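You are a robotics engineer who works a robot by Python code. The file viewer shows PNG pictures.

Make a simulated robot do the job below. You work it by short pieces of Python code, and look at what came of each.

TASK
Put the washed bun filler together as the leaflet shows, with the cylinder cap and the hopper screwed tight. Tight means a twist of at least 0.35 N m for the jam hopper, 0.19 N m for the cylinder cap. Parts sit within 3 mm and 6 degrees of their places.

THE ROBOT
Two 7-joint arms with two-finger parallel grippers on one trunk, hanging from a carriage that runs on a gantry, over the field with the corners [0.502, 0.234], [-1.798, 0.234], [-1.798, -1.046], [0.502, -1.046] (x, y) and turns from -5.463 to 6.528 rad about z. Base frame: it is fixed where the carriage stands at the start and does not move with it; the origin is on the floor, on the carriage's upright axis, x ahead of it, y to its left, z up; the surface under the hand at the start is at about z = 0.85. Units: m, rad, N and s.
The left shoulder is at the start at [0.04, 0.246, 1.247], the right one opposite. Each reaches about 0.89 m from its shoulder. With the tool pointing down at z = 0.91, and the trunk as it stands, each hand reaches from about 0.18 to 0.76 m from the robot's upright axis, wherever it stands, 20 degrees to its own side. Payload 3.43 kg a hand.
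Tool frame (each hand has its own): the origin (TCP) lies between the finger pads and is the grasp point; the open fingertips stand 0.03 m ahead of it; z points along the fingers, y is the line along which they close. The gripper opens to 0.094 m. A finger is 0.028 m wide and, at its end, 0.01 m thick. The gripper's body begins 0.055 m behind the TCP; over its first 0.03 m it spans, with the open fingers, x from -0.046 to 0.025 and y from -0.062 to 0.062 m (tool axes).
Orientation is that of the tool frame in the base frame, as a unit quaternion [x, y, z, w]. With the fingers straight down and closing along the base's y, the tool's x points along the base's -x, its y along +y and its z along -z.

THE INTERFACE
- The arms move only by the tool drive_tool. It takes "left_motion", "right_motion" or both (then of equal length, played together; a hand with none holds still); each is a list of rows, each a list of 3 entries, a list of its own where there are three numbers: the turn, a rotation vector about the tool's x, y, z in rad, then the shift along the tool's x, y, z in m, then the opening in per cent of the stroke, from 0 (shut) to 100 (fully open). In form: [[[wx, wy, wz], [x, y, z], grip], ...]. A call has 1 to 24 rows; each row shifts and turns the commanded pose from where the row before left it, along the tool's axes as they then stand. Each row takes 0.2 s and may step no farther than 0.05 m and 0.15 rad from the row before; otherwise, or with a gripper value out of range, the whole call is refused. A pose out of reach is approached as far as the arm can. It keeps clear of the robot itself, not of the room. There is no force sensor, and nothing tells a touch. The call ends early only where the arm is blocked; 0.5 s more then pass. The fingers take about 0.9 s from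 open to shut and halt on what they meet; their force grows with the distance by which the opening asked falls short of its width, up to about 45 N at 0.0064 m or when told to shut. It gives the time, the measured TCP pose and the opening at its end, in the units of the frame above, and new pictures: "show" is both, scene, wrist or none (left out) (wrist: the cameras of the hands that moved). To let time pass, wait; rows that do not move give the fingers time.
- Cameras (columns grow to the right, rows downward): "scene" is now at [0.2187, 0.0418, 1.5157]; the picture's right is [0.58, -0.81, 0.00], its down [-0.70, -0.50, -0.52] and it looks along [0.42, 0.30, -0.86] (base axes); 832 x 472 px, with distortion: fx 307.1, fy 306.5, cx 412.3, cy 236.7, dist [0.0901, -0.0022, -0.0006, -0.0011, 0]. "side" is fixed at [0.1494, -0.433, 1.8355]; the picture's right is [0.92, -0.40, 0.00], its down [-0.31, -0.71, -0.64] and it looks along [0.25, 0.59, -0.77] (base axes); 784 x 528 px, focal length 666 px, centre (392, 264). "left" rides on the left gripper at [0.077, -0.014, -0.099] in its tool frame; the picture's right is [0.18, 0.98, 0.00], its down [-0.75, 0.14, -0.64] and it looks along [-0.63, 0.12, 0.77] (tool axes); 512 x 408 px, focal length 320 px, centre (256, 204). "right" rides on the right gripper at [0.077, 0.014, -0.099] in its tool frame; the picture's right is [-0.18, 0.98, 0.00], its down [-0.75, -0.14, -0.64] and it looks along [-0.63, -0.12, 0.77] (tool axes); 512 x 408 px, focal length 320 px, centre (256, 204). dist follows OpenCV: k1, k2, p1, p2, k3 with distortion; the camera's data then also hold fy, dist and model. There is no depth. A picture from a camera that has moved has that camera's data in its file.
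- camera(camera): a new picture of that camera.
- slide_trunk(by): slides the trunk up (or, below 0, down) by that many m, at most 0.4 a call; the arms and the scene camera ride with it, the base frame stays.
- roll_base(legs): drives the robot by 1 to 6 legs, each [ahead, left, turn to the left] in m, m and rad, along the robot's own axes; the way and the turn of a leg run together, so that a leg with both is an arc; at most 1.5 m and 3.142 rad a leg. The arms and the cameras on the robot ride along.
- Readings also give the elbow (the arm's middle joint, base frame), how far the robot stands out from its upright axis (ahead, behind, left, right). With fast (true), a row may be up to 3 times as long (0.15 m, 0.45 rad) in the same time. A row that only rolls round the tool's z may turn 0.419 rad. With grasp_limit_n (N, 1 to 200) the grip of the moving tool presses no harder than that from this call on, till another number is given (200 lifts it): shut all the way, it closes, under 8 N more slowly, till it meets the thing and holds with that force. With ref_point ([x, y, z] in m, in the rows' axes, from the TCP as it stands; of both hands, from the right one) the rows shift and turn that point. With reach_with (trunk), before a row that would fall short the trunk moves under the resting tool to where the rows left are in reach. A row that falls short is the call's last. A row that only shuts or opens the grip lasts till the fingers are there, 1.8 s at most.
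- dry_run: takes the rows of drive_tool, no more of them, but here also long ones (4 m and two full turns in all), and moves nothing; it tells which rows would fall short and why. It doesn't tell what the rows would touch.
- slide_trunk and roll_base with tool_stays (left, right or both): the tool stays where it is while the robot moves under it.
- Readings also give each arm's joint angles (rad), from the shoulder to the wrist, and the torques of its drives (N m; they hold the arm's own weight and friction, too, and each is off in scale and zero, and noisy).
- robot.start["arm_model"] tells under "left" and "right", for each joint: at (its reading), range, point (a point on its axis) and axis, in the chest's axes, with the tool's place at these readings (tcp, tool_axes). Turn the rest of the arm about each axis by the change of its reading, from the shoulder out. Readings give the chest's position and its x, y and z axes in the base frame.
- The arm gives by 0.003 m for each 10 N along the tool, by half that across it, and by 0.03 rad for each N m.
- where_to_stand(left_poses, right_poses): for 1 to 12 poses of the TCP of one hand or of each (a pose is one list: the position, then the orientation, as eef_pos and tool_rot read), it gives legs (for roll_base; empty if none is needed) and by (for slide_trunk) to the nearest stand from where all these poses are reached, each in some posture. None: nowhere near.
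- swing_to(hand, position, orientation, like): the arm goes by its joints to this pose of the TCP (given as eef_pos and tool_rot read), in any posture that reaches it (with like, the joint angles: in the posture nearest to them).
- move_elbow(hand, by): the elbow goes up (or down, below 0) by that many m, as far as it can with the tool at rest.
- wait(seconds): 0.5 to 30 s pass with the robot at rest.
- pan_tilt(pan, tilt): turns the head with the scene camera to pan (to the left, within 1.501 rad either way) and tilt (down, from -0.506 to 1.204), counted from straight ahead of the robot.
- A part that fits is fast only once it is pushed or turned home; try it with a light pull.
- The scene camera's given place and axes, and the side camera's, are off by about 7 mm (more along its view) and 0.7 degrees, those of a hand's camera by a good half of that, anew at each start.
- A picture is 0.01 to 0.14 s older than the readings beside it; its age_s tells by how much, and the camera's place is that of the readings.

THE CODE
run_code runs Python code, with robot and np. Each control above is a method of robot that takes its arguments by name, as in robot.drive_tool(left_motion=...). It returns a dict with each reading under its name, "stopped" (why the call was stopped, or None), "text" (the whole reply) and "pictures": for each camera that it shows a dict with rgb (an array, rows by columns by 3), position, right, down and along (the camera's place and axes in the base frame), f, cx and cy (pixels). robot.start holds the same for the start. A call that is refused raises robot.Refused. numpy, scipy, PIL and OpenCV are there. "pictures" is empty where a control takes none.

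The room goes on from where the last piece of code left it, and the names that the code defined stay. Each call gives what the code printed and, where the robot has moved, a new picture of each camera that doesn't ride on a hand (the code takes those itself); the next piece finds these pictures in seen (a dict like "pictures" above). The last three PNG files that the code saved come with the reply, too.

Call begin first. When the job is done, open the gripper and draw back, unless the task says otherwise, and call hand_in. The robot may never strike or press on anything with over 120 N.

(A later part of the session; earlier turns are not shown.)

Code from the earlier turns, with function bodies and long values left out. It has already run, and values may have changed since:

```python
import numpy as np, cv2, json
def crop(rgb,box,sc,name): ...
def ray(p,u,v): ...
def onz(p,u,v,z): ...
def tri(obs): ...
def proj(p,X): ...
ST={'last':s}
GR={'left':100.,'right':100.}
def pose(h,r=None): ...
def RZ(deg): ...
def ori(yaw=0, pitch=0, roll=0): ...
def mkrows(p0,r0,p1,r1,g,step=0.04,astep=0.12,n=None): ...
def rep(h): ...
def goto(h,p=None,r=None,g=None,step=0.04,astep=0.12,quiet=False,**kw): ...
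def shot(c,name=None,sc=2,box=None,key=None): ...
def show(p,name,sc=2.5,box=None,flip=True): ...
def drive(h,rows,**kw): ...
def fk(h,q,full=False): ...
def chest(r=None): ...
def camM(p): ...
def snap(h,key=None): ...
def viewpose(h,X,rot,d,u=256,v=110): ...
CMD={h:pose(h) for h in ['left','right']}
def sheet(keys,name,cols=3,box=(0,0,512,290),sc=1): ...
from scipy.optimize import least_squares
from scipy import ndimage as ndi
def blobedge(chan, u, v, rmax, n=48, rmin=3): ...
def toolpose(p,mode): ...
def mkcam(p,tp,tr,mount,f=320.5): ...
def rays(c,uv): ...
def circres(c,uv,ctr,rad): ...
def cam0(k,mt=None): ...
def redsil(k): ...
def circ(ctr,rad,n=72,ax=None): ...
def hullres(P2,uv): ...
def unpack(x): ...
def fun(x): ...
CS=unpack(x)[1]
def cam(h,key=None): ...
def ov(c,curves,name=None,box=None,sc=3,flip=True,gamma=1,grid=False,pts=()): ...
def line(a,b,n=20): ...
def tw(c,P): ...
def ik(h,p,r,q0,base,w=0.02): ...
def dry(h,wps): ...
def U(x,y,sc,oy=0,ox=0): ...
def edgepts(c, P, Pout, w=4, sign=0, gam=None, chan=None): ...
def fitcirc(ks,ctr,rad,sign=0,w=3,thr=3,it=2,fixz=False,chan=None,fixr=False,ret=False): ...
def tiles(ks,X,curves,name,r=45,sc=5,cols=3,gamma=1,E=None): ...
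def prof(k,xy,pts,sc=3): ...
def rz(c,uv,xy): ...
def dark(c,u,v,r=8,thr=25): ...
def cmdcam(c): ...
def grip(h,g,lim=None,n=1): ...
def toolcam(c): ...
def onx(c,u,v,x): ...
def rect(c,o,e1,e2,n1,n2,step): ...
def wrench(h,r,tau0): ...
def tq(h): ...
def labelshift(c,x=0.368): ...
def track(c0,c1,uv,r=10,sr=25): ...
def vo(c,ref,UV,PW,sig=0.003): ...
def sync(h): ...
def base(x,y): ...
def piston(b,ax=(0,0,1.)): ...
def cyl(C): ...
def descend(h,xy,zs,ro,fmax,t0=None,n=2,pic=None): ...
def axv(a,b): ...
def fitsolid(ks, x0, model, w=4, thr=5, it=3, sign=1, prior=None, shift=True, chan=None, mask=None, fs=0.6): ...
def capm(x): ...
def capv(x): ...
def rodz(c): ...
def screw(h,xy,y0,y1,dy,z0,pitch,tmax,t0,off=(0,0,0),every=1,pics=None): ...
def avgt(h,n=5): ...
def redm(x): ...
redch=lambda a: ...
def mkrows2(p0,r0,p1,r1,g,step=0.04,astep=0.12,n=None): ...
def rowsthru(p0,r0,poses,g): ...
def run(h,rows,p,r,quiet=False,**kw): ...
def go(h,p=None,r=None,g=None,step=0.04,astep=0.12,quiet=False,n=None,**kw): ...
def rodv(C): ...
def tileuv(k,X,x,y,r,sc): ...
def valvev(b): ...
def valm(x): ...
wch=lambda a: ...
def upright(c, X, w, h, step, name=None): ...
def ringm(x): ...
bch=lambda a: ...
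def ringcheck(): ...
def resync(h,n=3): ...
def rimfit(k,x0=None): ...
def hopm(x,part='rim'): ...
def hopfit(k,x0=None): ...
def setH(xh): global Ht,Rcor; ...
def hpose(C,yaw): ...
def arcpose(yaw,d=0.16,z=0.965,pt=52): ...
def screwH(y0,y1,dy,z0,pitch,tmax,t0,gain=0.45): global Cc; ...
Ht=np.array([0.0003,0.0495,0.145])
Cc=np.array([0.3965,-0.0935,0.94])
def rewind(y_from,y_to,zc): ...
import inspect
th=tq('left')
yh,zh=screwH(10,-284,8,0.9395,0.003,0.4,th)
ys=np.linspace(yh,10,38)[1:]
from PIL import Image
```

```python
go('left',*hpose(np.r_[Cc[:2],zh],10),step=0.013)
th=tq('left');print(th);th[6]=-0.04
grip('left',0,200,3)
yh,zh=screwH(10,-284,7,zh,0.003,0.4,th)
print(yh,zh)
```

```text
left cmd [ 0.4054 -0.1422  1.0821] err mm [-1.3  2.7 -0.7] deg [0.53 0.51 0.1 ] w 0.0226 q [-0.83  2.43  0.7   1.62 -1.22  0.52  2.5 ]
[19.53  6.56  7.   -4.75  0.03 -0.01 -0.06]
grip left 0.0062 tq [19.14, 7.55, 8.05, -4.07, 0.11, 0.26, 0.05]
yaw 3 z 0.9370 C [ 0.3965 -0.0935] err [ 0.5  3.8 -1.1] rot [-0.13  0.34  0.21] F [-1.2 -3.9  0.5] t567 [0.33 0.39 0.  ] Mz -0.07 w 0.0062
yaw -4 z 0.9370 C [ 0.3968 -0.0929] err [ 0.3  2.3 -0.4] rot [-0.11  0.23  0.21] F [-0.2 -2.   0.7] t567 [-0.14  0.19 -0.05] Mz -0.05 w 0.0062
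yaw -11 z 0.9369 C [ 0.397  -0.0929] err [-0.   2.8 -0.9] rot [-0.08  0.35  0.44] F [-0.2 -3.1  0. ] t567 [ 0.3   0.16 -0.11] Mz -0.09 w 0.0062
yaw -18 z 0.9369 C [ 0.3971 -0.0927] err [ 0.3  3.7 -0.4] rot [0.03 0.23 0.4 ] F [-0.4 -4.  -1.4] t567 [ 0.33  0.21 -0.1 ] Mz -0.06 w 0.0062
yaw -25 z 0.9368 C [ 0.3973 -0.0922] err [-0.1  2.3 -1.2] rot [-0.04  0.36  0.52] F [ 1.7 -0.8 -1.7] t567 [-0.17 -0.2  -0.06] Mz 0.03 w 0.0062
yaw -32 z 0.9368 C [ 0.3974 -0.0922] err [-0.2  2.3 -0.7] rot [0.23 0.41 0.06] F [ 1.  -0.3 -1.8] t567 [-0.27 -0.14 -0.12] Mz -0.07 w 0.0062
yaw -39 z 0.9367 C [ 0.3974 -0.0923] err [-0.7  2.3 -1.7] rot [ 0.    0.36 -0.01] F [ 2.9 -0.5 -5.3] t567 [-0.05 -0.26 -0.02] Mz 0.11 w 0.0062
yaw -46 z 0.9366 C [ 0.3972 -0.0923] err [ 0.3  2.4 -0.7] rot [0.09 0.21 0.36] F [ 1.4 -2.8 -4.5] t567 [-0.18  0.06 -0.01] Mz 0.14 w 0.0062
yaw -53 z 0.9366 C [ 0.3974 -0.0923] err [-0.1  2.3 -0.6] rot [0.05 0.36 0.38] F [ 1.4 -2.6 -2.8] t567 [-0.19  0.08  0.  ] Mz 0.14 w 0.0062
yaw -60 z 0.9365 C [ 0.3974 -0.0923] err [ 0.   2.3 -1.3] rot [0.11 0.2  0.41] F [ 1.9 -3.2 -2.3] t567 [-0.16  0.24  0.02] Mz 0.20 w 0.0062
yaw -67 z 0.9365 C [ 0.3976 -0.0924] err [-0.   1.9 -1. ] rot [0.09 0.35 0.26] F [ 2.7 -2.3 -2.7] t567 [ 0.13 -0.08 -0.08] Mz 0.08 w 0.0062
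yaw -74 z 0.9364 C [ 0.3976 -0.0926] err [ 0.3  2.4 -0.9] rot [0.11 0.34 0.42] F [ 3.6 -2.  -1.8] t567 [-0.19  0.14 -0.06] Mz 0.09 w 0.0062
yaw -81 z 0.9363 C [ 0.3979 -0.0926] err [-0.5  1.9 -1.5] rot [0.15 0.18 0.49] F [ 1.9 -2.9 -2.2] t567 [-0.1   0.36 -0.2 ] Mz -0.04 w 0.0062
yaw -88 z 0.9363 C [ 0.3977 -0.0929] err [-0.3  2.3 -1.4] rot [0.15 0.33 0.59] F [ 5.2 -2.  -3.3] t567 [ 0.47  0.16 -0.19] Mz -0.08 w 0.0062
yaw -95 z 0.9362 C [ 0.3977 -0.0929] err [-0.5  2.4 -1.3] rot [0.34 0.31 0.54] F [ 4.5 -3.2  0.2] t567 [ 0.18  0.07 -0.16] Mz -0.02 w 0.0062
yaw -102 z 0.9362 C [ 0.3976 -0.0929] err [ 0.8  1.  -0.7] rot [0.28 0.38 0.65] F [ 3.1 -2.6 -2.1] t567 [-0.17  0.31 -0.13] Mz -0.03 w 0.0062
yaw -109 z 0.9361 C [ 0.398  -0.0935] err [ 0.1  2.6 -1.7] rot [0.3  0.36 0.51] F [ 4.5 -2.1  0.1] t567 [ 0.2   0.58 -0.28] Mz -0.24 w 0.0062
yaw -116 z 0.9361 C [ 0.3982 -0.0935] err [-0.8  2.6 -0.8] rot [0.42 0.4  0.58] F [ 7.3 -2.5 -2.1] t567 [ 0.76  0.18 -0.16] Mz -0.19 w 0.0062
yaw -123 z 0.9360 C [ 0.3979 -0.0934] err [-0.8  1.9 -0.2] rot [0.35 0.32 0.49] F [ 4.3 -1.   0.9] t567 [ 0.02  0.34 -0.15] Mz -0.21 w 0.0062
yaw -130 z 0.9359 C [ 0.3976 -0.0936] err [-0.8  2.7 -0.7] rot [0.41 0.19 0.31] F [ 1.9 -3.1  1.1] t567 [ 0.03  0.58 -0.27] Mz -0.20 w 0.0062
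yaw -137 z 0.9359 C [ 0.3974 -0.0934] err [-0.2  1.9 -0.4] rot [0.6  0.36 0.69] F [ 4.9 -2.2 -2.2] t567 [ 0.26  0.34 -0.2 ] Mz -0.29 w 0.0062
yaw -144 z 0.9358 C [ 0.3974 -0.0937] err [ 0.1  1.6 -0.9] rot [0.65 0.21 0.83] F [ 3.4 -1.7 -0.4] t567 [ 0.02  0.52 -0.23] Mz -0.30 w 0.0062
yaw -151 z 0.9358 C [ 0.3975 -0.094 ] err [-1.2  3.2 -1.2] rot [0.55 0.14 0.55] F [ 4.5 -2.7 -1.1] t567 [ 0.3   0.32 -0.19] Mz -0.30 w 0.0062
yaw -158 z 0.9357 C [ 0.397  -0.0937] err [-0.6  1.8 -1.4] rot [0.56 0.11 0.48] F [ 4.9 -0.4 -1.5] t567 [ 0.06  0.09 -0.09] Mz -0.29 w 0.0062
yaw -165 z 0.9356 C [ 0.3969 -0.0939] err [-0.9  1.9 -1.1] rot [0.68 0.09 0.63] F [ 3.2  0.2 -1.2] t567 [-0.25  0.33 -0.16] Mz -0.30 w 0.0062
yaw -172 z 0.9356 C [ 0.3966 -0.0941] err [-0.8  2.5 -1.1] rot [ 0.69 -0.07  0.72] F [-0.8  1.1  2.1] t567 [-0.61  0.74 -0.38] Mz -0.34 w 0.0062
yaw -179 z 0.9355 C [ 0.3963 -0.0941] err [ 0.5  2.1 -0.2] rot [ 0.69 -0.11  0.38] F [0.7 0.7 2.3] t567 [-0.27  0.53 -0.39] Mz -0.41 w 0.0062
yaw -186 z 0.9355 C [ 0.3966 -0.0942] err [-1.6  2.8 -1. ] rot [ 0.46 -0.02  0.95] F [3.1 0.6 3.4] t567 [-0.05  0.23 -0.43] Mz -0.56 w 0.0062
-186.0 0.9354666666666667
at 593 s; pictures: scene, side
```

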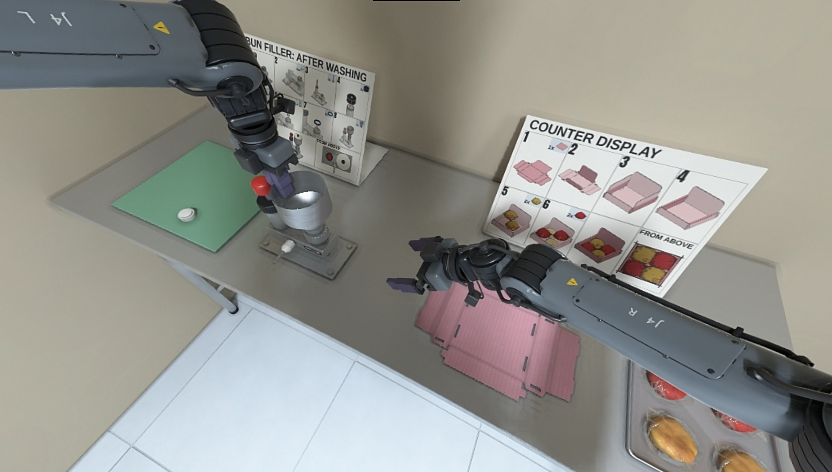

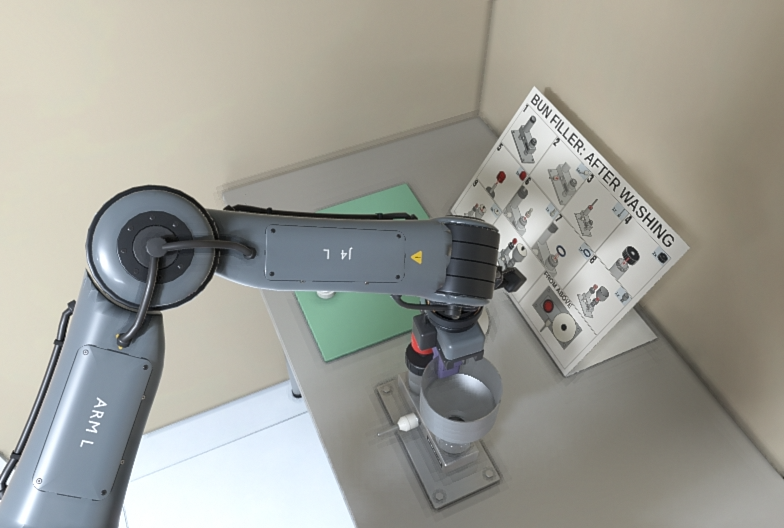

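```python
cam('right','ht0')
yh,zh=screwH(yh,yh-18,3,zh,0.003,0.75,th,gain=0.25)
print(yh,zh);cam('right','ht1')
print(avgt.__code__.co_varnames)
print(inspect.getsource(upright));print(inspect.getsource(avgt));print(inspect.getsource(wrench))
```

```text
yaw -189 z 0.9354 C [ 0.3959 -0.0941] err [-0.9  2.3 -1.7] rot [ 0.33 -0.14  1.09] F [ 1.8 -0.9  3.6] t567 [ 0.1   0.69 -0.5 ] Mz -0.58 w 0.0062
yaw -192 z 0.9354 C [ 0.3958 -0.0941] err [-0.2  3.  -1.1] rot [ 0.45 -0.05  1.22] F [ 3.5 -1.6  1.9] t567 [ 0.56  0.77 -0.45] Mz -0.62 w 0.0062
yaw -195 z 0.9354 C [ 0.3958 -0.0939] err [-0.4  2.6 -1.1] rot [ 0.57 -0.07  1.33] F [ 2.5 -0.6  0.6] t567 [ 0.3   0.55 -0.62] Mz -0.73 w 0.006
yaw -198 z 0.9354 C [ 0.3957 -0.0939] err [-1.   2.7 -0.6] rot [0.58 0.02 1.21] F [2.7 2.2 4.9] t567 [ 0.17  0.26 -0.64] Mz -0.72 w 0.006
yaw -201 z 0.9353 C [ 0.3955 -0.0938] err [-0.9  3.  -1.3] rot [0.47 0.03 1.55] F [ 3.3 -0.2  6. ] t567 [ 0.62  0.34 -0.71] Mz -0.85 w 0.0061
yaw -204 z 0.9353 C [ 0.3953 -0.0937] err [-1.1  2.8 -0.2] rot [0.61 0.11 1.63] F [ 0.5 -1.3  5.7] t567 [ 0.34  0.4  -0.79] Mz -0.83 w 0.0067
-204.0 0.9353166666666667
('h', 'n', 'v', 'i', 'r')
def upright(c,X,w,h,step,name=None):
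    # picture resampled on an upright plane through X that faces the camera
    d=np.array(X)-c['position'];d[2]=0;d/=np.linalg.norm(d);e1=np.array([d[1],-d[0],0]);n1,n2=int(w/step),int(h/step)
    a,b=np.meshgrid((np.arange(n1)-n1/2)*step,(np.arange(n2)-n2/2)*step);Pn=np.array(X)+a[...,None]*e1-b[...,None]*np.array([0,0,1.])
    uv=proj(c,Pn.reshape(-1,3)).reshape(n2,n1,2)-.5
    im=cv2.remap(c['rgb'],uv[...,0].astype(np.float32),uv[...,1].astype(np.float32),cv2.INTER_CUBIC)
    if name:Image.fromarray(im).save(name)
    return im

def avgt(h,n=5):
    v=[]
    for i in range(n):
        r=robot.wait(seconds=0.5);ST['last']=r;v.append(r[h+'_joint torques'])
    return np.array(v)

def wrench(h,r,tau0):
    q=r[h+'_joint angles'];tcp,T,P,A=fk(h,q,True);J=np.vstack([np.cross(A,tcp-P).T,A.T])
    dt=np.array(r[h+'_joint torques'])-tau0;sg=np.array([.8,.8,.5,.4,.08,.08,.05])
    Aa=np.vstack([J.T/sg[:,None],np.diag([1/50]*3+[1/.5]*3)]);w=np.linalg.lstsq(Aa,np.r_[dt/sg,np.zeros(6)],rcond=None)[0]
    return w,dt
at 597 s; pictures: scene, side
```

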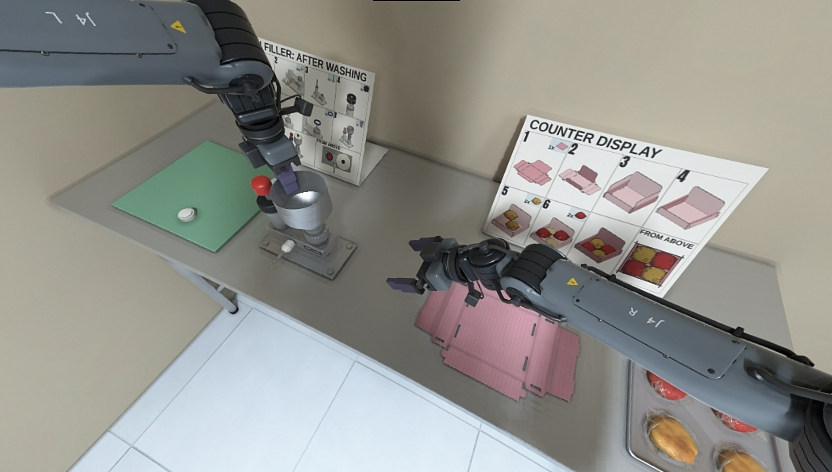

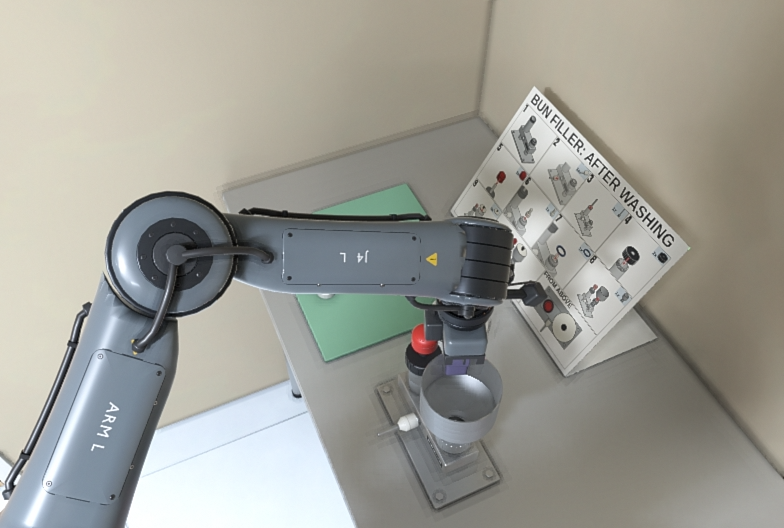

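```python
v=avgt('left',3);print(v.mean(0),v.std(0));hold=v.mean(0)
X=[0.3965,-0.0911,0.945]
ims=[upright(CS[k],X,0.07,0.07,0.00015) for k in ('hr3','ht0','ht1')]
Image.fromarray(np.hstack(ims)).save('a.png')
print([k for k in CS][-25:])
```

```text
[21.8367 10.8467  7.4433 -5.4867  0.2     0.53   -0.7433] [0.0984 0.1266 0.196  0.2958 0.0216 0.     0.0047]
['h4', 'h4t', 'h5', 'h6', 'h5t', 'h6t', 'h7', 'h7t', 'h8', 'h8c', 'o11', 'o12', 'o13', 'o14', 'h9', 'h9t', 'o15', 'o16', 'o17', 'h10', 'h10t', 'hr3', 'hl3', 'ht0', 'ht1']
at 599 s; pictures: scene, side, a.png
```

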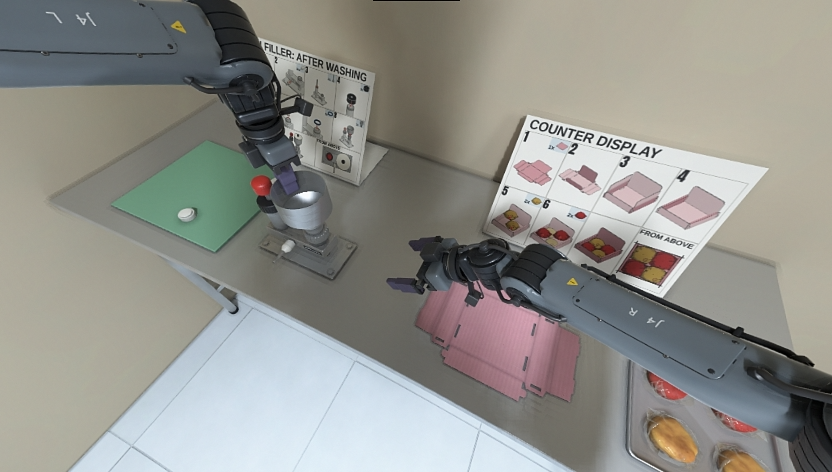

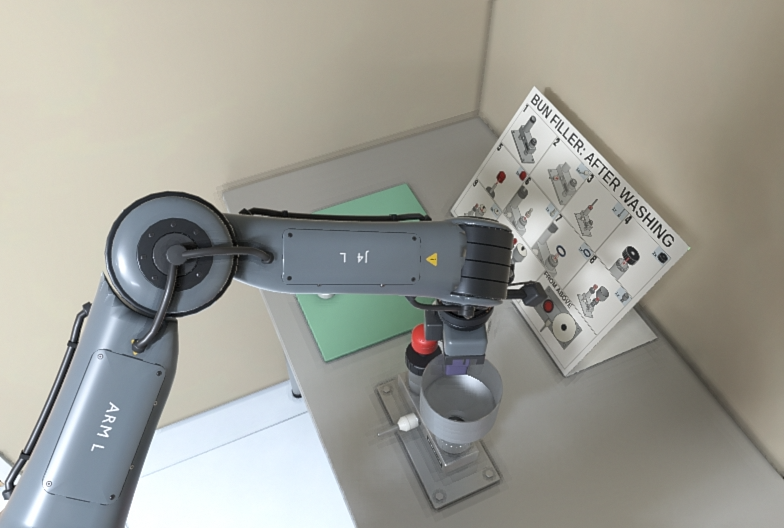

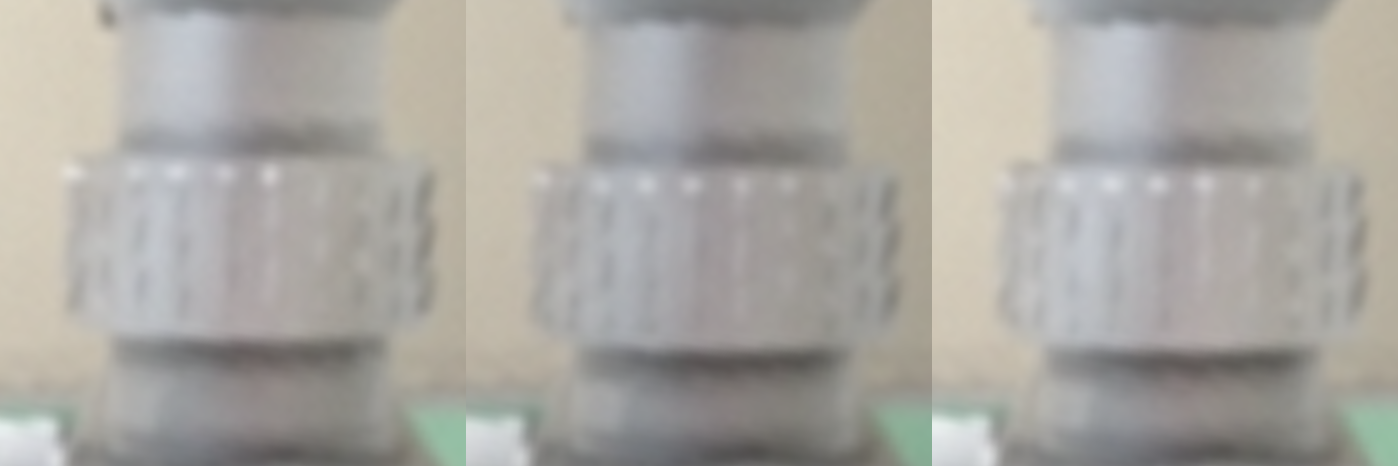

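```python
yh,zh=screwH(yh,yh-3,3,zh,0.003,0.95,th,gain=0.0)
cam('right','ht2')
v=avgt('left',3);print(v.mean(0));hold=v.mean(0)
grip('left',24,n=2)
v=avgt('left',3);print(v.mean(0));free=v.mean(0)
r=dict(ST['last']);r['left_joint torques']=hold
w,dt=wrench('left',r,free);ro=CMD['left'][1]
print('F',w[:3],'M',w[3:],'dt',dt,'Mz about hopper',w[5]+np.cross(-ro.apply(Ht),w[:3])[2])
cam('right','ht3')
ims=[upright(CS[k],X,0.07,0.04,0.0001) for k in ('ht0','ht1','ht2','ht3')]
Image.fromarray(np.vstack(ims)).save('a.png')
```

```text
yaw -207 z 0.9353 C [ 0.3951 -0.0936] err [-3.2  3.7 -1.2] rot [ 0.58 -0.02  1.82] F [ 5.3 -1.1  2.7] t567 [ 1.27  0.06 -0.84] Mz -1.09 w 0.0068
[21.28   11.07    8.3167 -5.5433  1.4233  0.0767 -0.8633]
grip left 0.0229 tq [18.97, 8.44, 5.6, -5.84, 0.07, -0.11, -0.04]
[19.7     9.17    5.83   -6.08    0.0333 -0.0033 -0.0533]
F [ 2.2274 -3.4838  1.4665] M [ 0.1616 -0.1494 -0.8055] dt [ 1.58    1.9     2.4867  0.5367  1.39    0.08   -0.81  ] Mz about hopper -0.9814309529312719
at 604 s; pictures: scene, side, a.png
```

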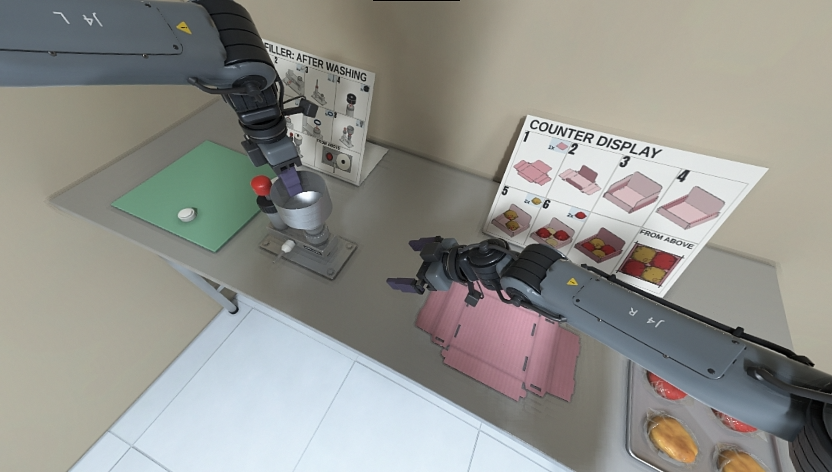

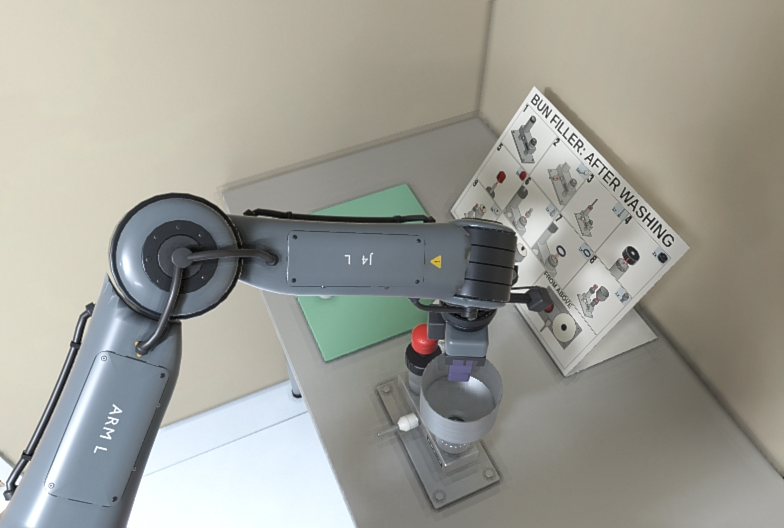

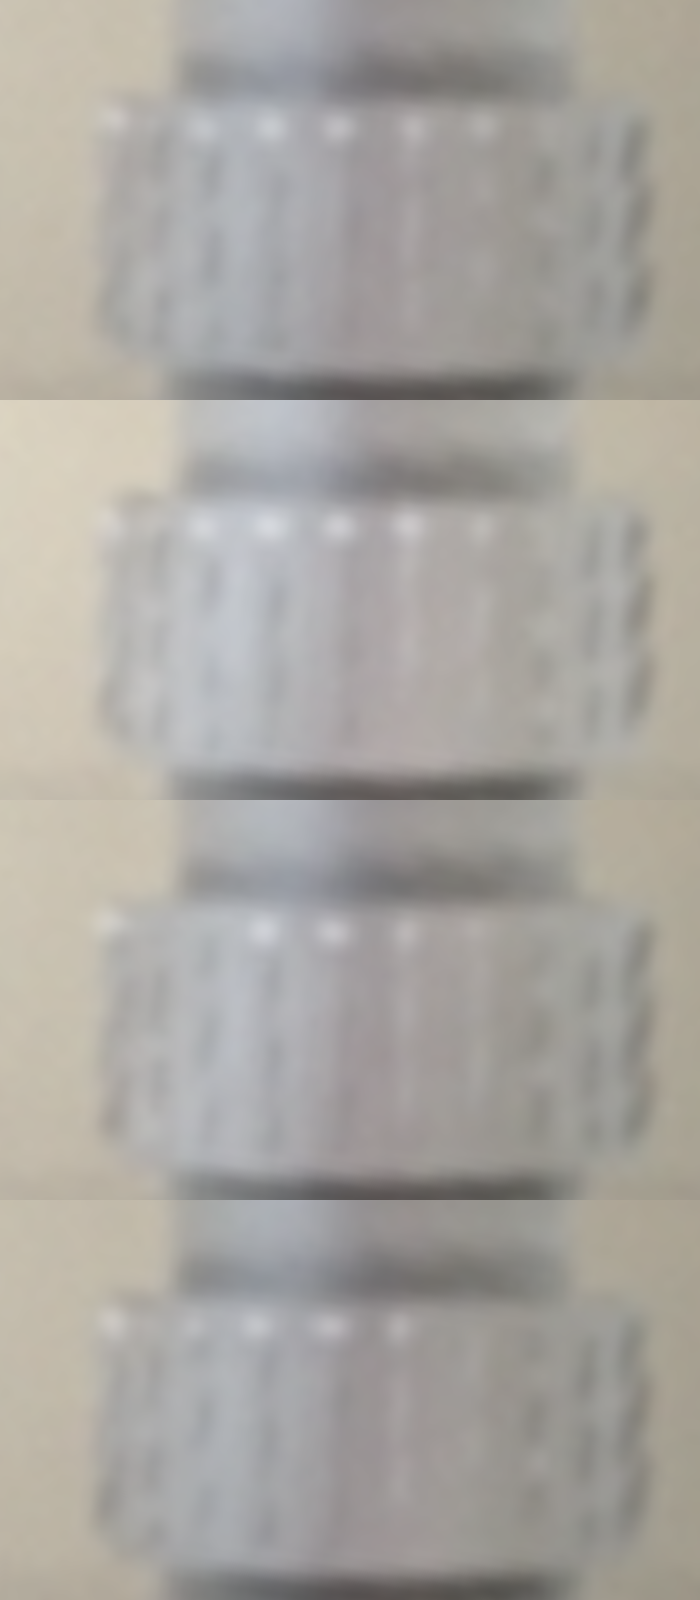

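```python
go('left',CMD['left'][0]+[0,0,0.08],step=0.017)
p0=CMD['left'][0].copy()
ys=np.linspace(yh,0,27)[1:]
run('left',*rowsthru(*CMD['left'],[(p0+(np.array([0.40,-0.07,1.17])-p0)*(i+1)/26,ori(y,0)) for i,y in enumerate(ys)],GR['left']))
cam('left','L0')
Image.fromarray(CS['L0']['rgb']).resize((1024,816)).save('a.png')
go('right',[0.37,-0.40,1.06],ori(85,50)); go('right',[0.33,-0.72,1.19],ori(30,15))
```

```text
left cmd [ 0.4174 -0.0493  1.1603] err mm [0.4 1.4 0.3] deg [ 0.58 -0.02  0.29] w 0.0229 q [-0.66  2.52  0.42  1.37 -1.24  0.77 -1.59]
left cmd [ 0.4  -0.07  1.17] err mm [-1.2  1.6 -0.5] deg [0.46 0.34 0.46] w 0.0229 q [-0.63  2.46  0.52  1.46 -1.33  0.71  2.06]
right cmd [ 0.37 -0.4   1.06] err mm [-2.3  1.   0.1] deg [-0.02  0.06  0.47] w 0.0937 q [ 1.9   0.39 -2.06  1.8  -0.26  0.22  1.67]
right cmd [ 0.33 -0.72  1.19] err mm [-1.6 -0.2  0.1] deg [ 0.31 -0.05  0.68] w 0.0937 q [ 2.55  0.83 -2.14  2.09 -1.21  0.48  2.27]
at 615 s; pictures: scene, side, a.png
```

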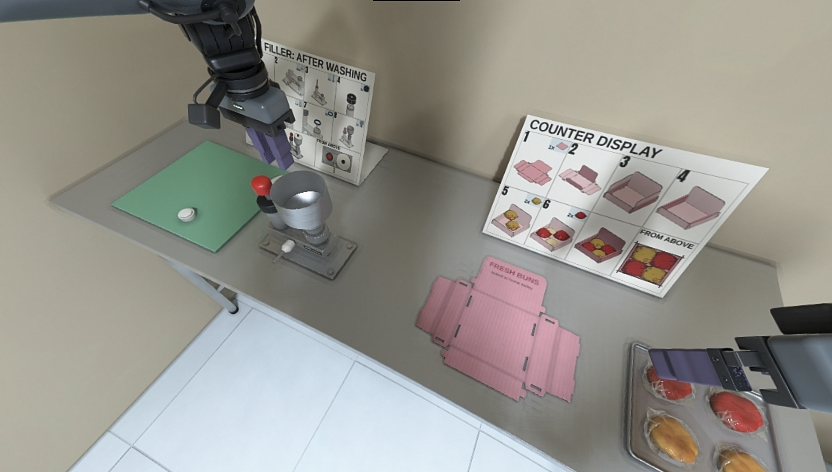

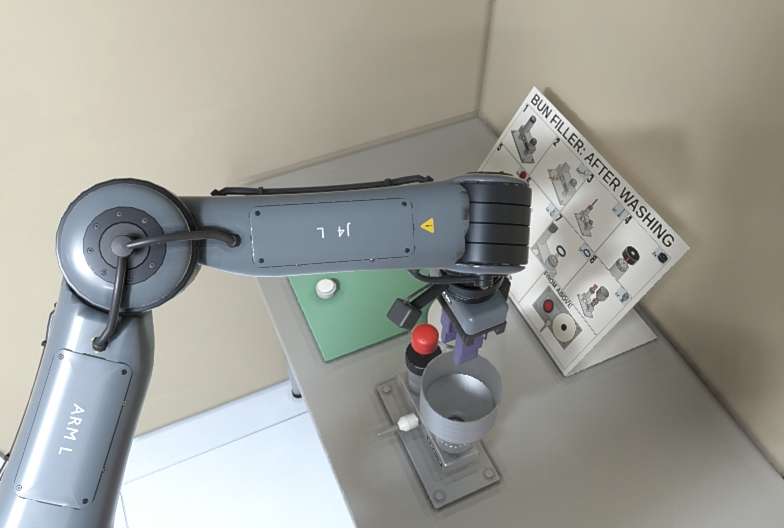

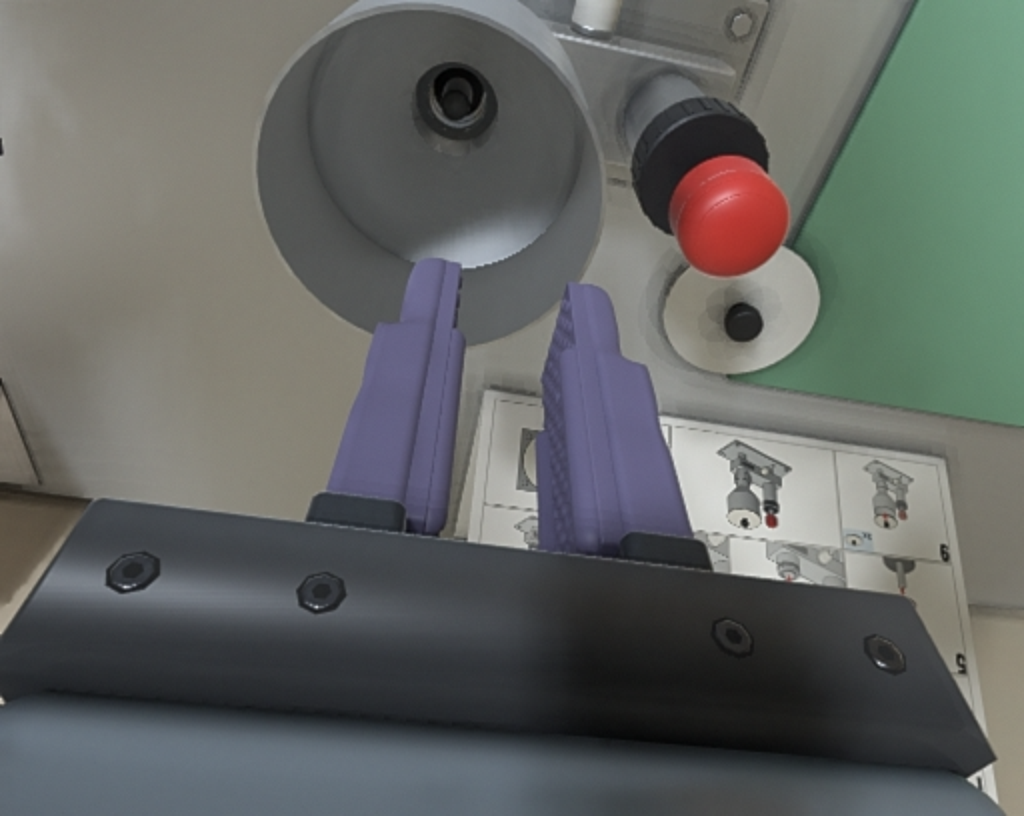

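```python
print(ST['last']['text'][:1500])
grip('left',70)
base(-0.05,-0.42)
print(dry('left',[([0.50,0.135,1.15],ori(0,0)),([0.52,0.135,0.88],ori(0,0))]))
print(dry('left',[([0.3965,-0.091,1.15],ori(0,0)),([0.3965,-0.091,1.10],ori(0,0))]))
```

```text
clock: 615.1
left_eef_pos: [0.3984, -0.0686, 1.1701]
left_tool_rot: [-0.002, 1.0, 0.002, -0.004]
left_gripper_width: 0.0229
left_joint angles: [-0.63, 2.461, 0.518, 1.457, -1.333, 0.709, 2.053]
left_joint torques: [17.89, 9.61, 6.22, -5.95, -0.01, -0.03, -0.04]
left_elbow: [0.1023, -0.0471, 1.4507]
right_eef_pos: [0.328, -0.72, 1.1903]
right_tool_rot: [-0.262, 0.956, 0.037, 0.127]
right_gripper_width: 0.0937
right_joint angles: [2.55, 0.834, -2.143, 2.091, -1.208, 0.476, 2.274]
right_joint torques: [15.44, -7.34, 8.79, -4.5, 0.24, -0.17, 0.03]
right_elbow: [0.0739, -0.9739, 1.4404]
right joints allow a turn about the tool's z of: [0.698, -5.236]
trunk travel left (down, up): [-0.4, 0.381]
robot x, y, heading: [-0.1257, -0.4975, 0.002]
stands out: [0.573, 0.094, 0.528, 0.559]
chest position: [-0.1198, -0.4955, 1.246]
chest axes: [[1.0, 0.0006, 0.0], [-0.0006, 1.0, 0.0], [0.0, 0.0, 1.0]]
head pan, tilt: [0.449, 0.948]
grip left 0.0661 tq [18.36, 9.08, 5.84, -5.65, -0.01, 0.01, 0.01]
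base [-0.0507, -0.4199, 1.2463] [1.0, 0.0008, 0.0003] left [0.4681 0.0073 1.1698] elbow [0.1694, 0.0317, 1.4516]
left hand would fall short: row 2 (row 2: joint 1, 2 at its end (1 is at the shoulder); short by 0.039 m and 0.0 rad; another posture of the arm reaches the last pose; with reach_with the robot looks for a place from which the rows are in reach)
every row is in reach
at 617 s; pictures: scene, side
```

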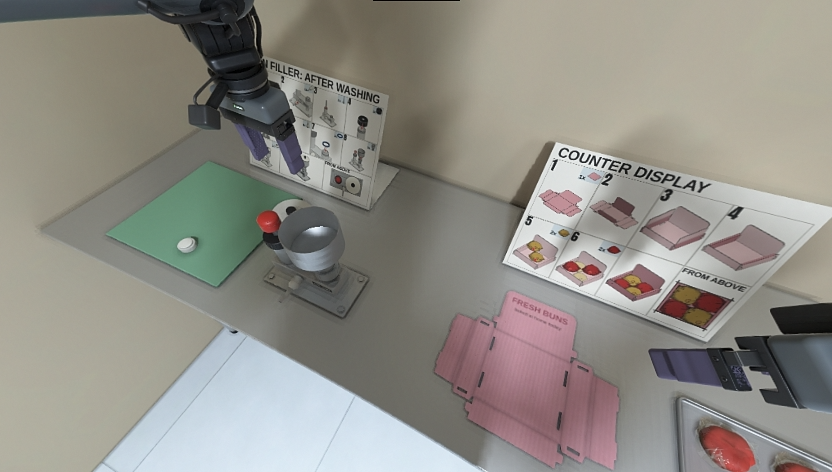

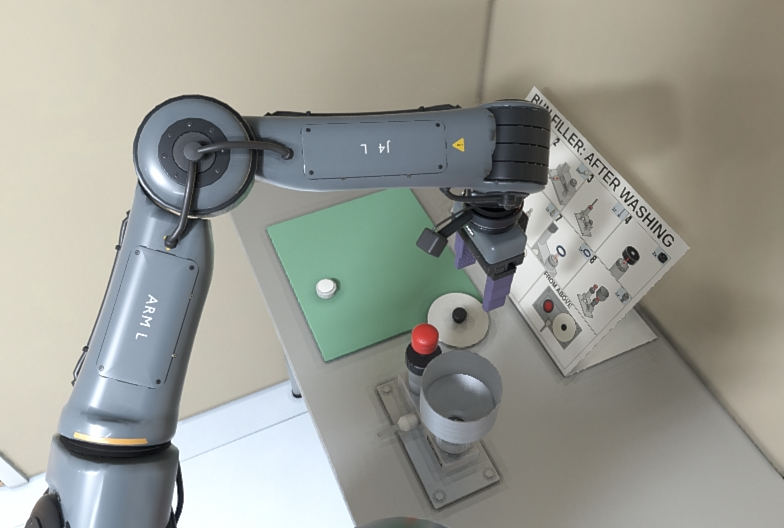

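```python
go('left',[0.45,0.03,1.17],ori(0,0),quiet=True)
base(-0.02,-0.33)
print(dry('left',[([0.50,0.135,1.15],ori(0,0)),([0.52,0.135,0.87],ori(0,0))]))
go('left',[0.50,0.135,1.14],ori(0,0));resync('left',1);cam('left','L1')
Image.fromarray(CS['L1']['rgb']).resize((1024,816)).save('a.png')
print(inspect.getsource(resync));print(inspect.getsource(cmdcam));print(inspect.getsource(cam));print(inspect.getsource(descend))
```

```text
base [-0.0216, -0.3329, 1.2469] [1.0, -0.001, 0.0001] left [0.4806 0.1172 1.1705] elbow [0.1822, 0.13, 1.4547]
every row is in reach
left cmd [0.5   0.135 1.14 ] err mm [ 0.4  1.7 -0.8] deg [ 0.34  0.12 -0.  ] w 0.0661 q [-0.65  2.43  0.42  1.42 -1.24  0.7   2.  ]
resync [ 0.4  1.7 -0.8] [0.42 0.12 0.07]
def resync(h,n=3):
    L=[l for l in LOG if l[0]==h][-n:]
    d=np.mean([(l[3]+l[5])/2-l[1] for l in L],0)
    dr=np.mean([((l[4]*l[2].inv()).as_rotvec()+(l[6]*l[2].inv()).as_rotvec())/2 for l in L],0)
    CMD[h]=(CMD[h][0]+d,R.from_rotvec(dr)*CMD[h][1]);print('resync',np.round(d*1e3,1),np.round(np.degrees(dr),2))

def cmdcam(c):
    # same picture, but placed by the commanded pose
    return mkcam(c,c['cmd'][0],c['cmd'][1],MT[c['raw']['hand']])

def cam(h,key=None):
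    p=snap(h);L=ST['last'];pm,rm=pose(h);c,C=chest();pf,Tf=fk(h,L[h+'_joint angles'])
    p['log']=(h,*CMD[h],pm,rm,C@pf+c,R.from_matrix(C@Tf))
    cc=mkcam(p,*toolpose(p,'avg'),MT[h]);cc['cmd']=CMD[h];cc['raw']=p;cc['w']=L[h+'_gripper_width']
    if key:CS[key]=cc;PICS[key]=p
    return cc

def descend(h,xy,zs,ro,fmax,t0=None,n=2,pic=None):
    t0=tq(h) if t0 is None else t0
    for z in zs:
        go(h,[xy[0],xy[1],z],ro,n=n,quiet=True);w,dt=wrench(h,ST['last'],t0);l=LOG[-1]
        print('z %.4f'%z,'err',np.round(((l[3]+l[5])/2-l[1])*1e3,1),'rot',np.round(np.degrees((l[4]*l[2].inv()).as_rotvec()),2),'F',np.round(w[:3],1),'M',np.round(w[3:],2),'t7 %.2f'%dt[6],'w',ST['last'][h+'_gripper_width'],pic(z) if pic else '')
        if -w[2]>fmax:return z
at 620 s; pictures: scene, side, a.png
```

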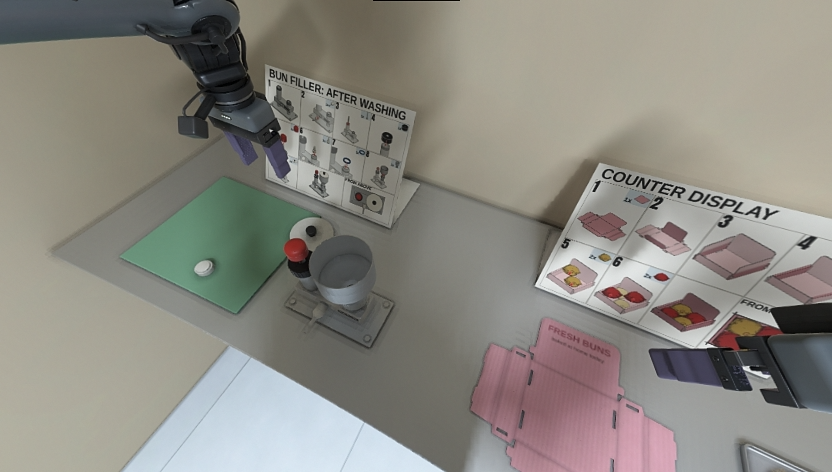

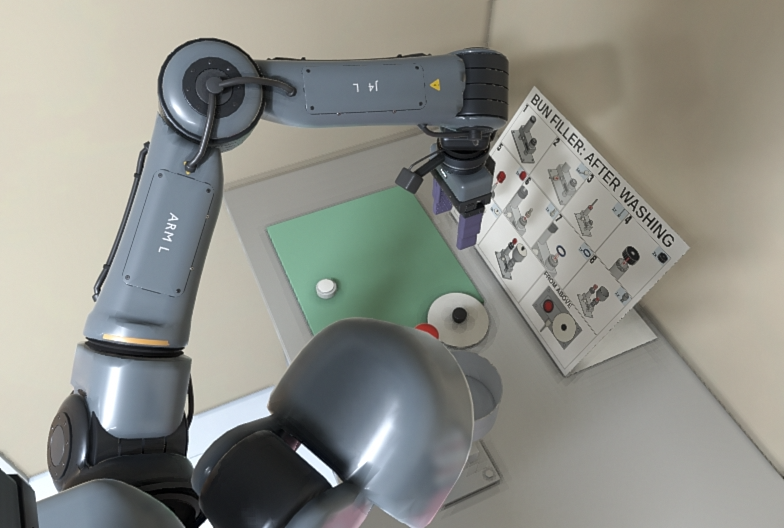

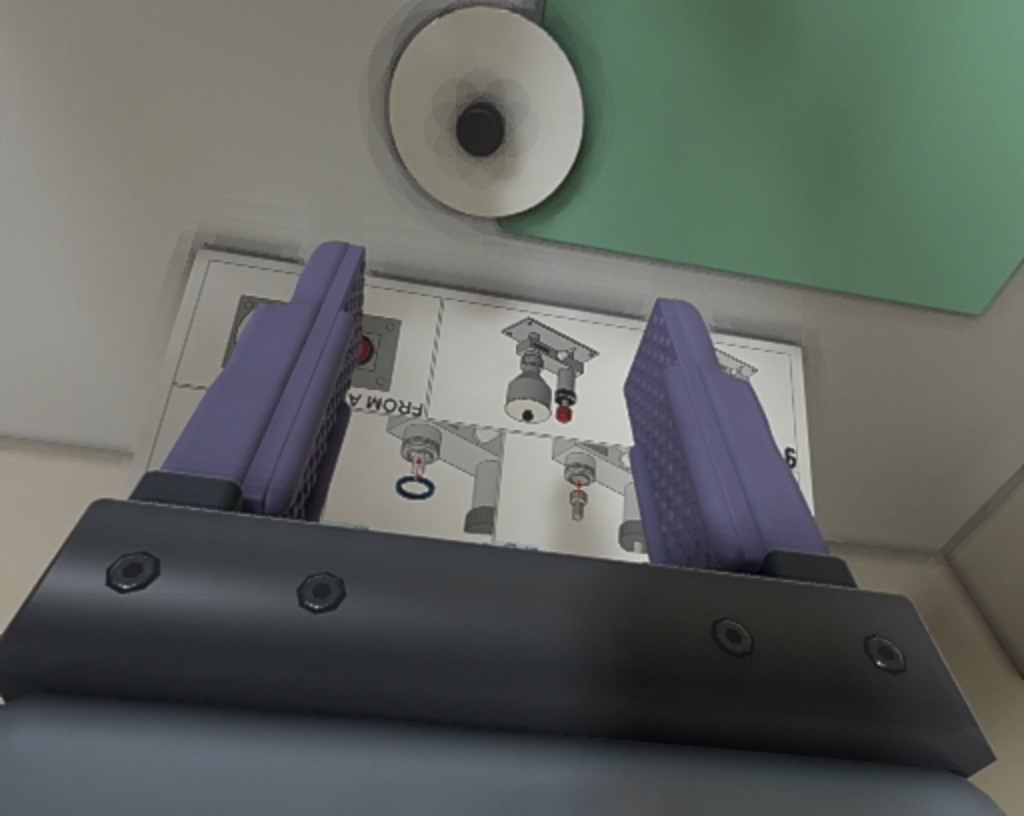

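```python
go('left',[0.50,0.135,1.02],ori(0,0));cam('left','L2')
go('left',[0.50,0.135,0.955],ori(0,0));cam('left','L3')
go('left',[0.51,0.165,0.965],ori(-45,0));cam('left','L4')
go('left',[0.52,0.175,0.955],ori(-90,0));cam('left','L5')
Image.fromarray(np.vstack([np.hstack([CS[k]['rgb'] for k in ('L2','L3')]),np.hstack([CS[k]['rgb'] for k in ('L4','L5')])])).resize((1536,1224)).save('a.png')
```

```text
left cmd [0.5   0.135 1.02 ] err mm [ 0.3 -2.5  0.4] deg [0.   0.11 0.  ] w 0.0661 q [-0.85  2.33  0.45  1.5  -1.05  0.51  2.13]
left cmd [0.5   0.135 0.955] err mm [-0.9 -3.1  0.7] deg [ 0.   -0.    0.11] w 0.0661 q [-0.99  2.32  0.47  1.49 -0.94  0.43  2.17]
left cmd [0.51  0.165 0.965] err mm [-0.4 -3.   0.4] deg [-0.04 -0.11 -0.03] w 0.0661 q [-0.94  2.4   0.28  1.42 -0.79  0.56  1.4 ]
left cmd [0.52  0.175 0.955] err mm [-1.2 -2.7  1.2] deg [ 0.   -0.16  0.  ] w 0.0661 q [-0.97  2.46  0.19  1.37 -0.67  0.61  0.65]
at 627 s; pictures: scene, side, a.png
```

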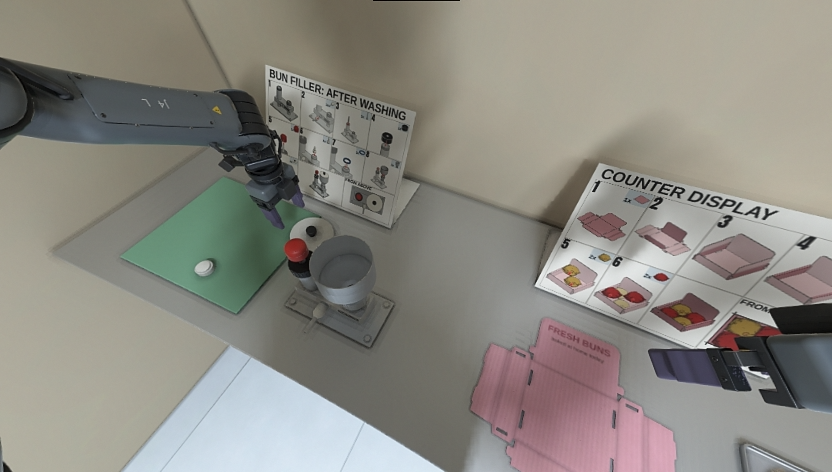

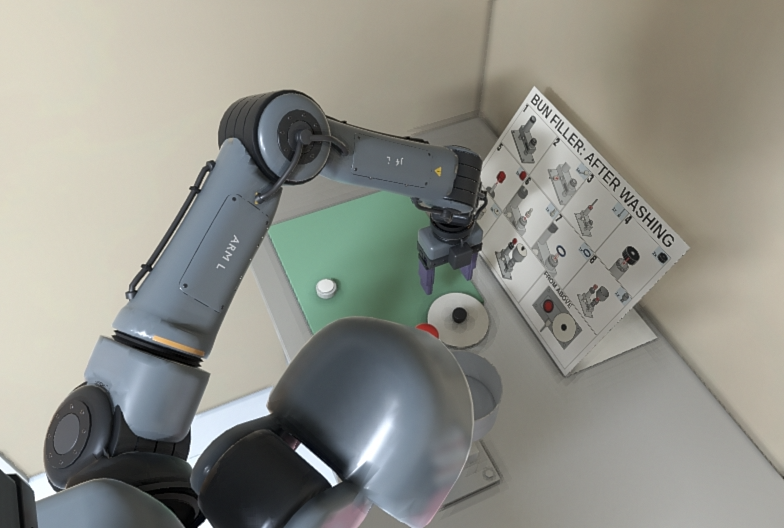

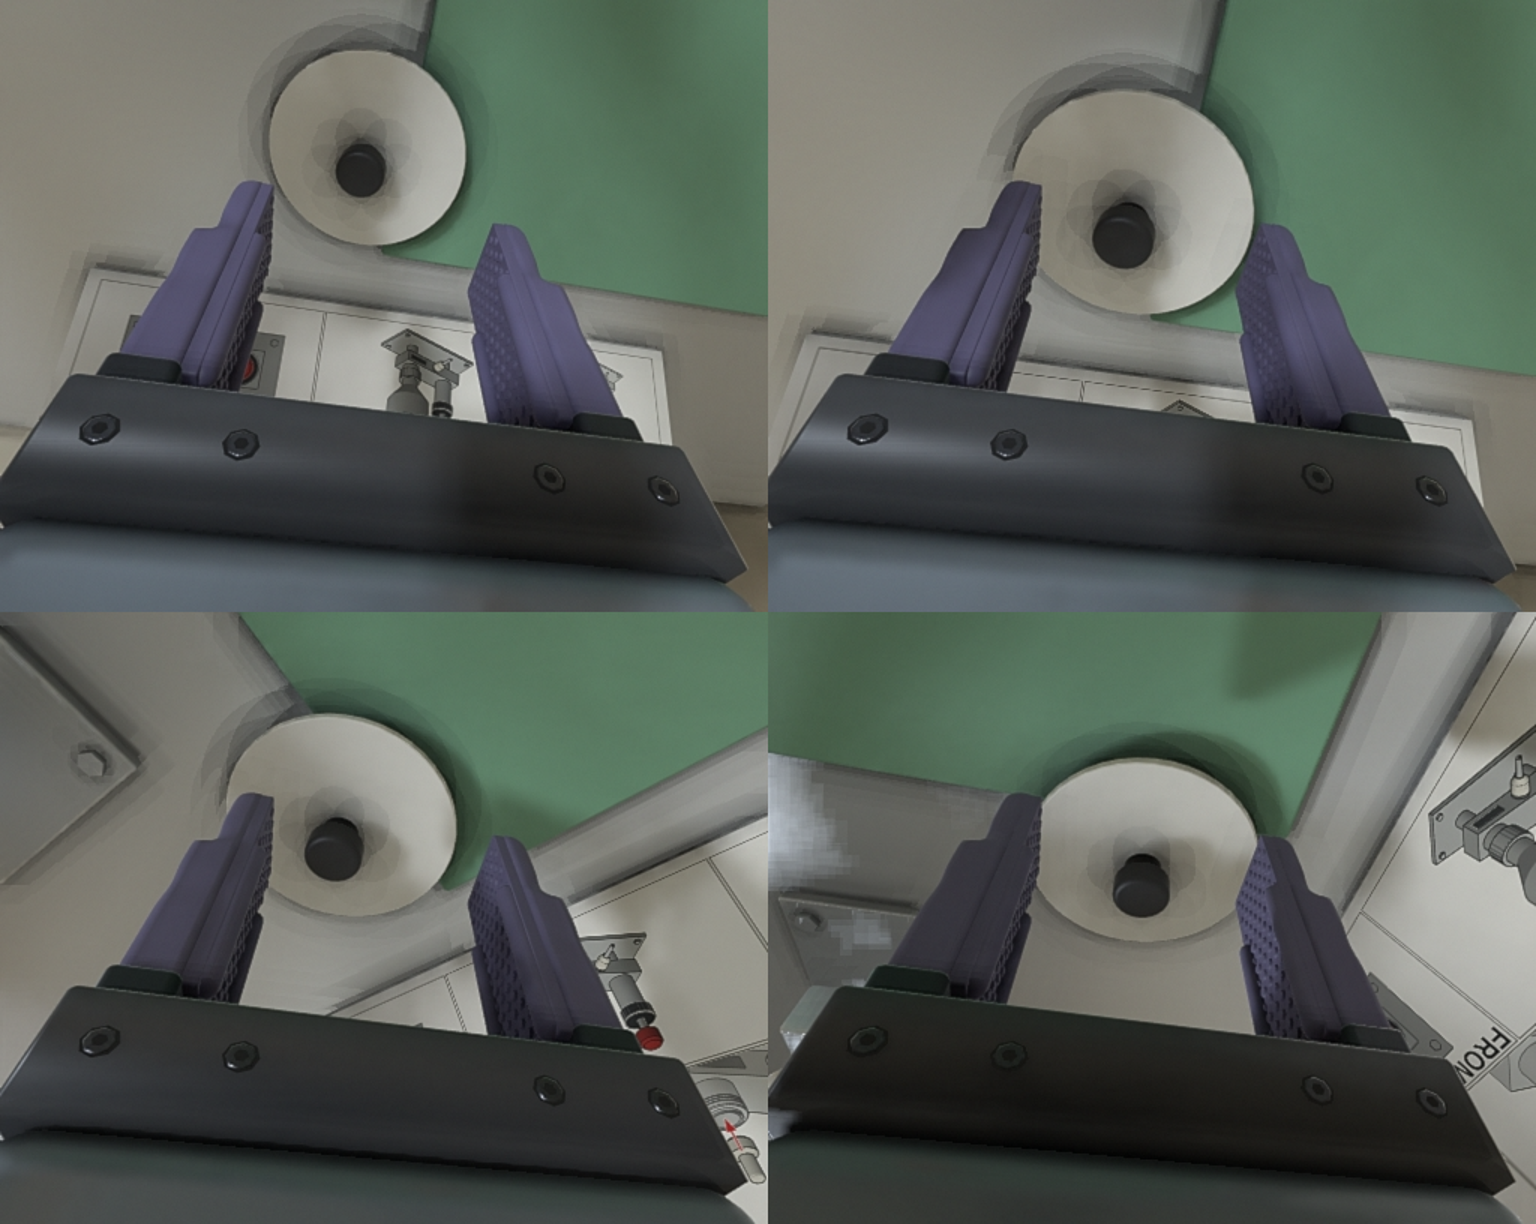

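```python
ks=['L1','L2','L3','L4','L5']
def notfinger(k,e):
    im=CS[k]['rgb'].astype(float);m=(im[...,2]-im[...,1]>6)
    m=ndi.binary_dilation(ndi.binary_opening(m,iterations=2),iterations=6)
    return ~m[np.clip(e[:,1].astype(int),0,407),np.clip(e[:,0].astype(int),0,511)]
def lidfit(ks,x,it=4,w0=8,shift=0.5,fixr=None,mask=notfinger):
    n=6;x=np.r_[x,np.zeros(2*len(ks))]
    for i in range(it):
        E={};ax=axv(*x[3:5])
        for k in ks:
            e,s=edgepts(CS[k],circ(x[:3],x[5],90,ax),circ(x[:3],x[5]+.001,90,ax),w0 if i<1 else 3,-1);m=(s>4)&mask(k,e);E[k]=e[m]
        def f(y):
            P=circ(y[:3],y[5],200,axv(*y[3:5]))
            return np.concatenate([hullres(proj(CS[k],P)+y[n+2*j:n+2*j+2],E[k]) for j,k in enumerate(ks)]+[y[n:]*shift]+([[(y[5]-fixr)*1e5]] if fixr else []))
        so=least_squares(f,x,x_scale=np.r_[np.ones(n)*.001,np.ones(2*len(ks))],loss='soft_l1',f_scale=.5);x=so.x
    print('lid',x[:3],'tilt',np.degrees(x[3:5]),'r',x[5],'shifts',np.round(x[n:],1),'res',np.median(np.abs(so.fun)))
    return x[:n],E
xl,E=lidfit(ks,np.array([0.52,0.135,0.867,0,0,0.053]))
tiles(ks,xl[:3],[circ(xl[:3],xl[5],90,axv(*xl[3:5]))],'a.png',r=100,sc=3,E=E)
ims=[]
for k in ['hr3','o1','o4','p1','p2','b11']:
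    try: ims.append(upright(CS[k],xl[:3]+[0,0,.005],0.13,0.06,0.0002))
    except Exception as e: print(k,e)
Image.fromarray(np.vstack([np.hstack(ims[i:i+2]) for i in range(0,6,2)])).save('b.png')
```

```text
lid [0.5249 0.1294 0.8626] tilt [-0.5646 -6.1116] r 0.05482291949054001 shifts [-0.1 -0.9 -1.2  0.7 -1.2  0.6 -1.2  0.3 -0.6  0.8] res 0.229672268120936
at 627 s; pictures: a.png, b.png
```

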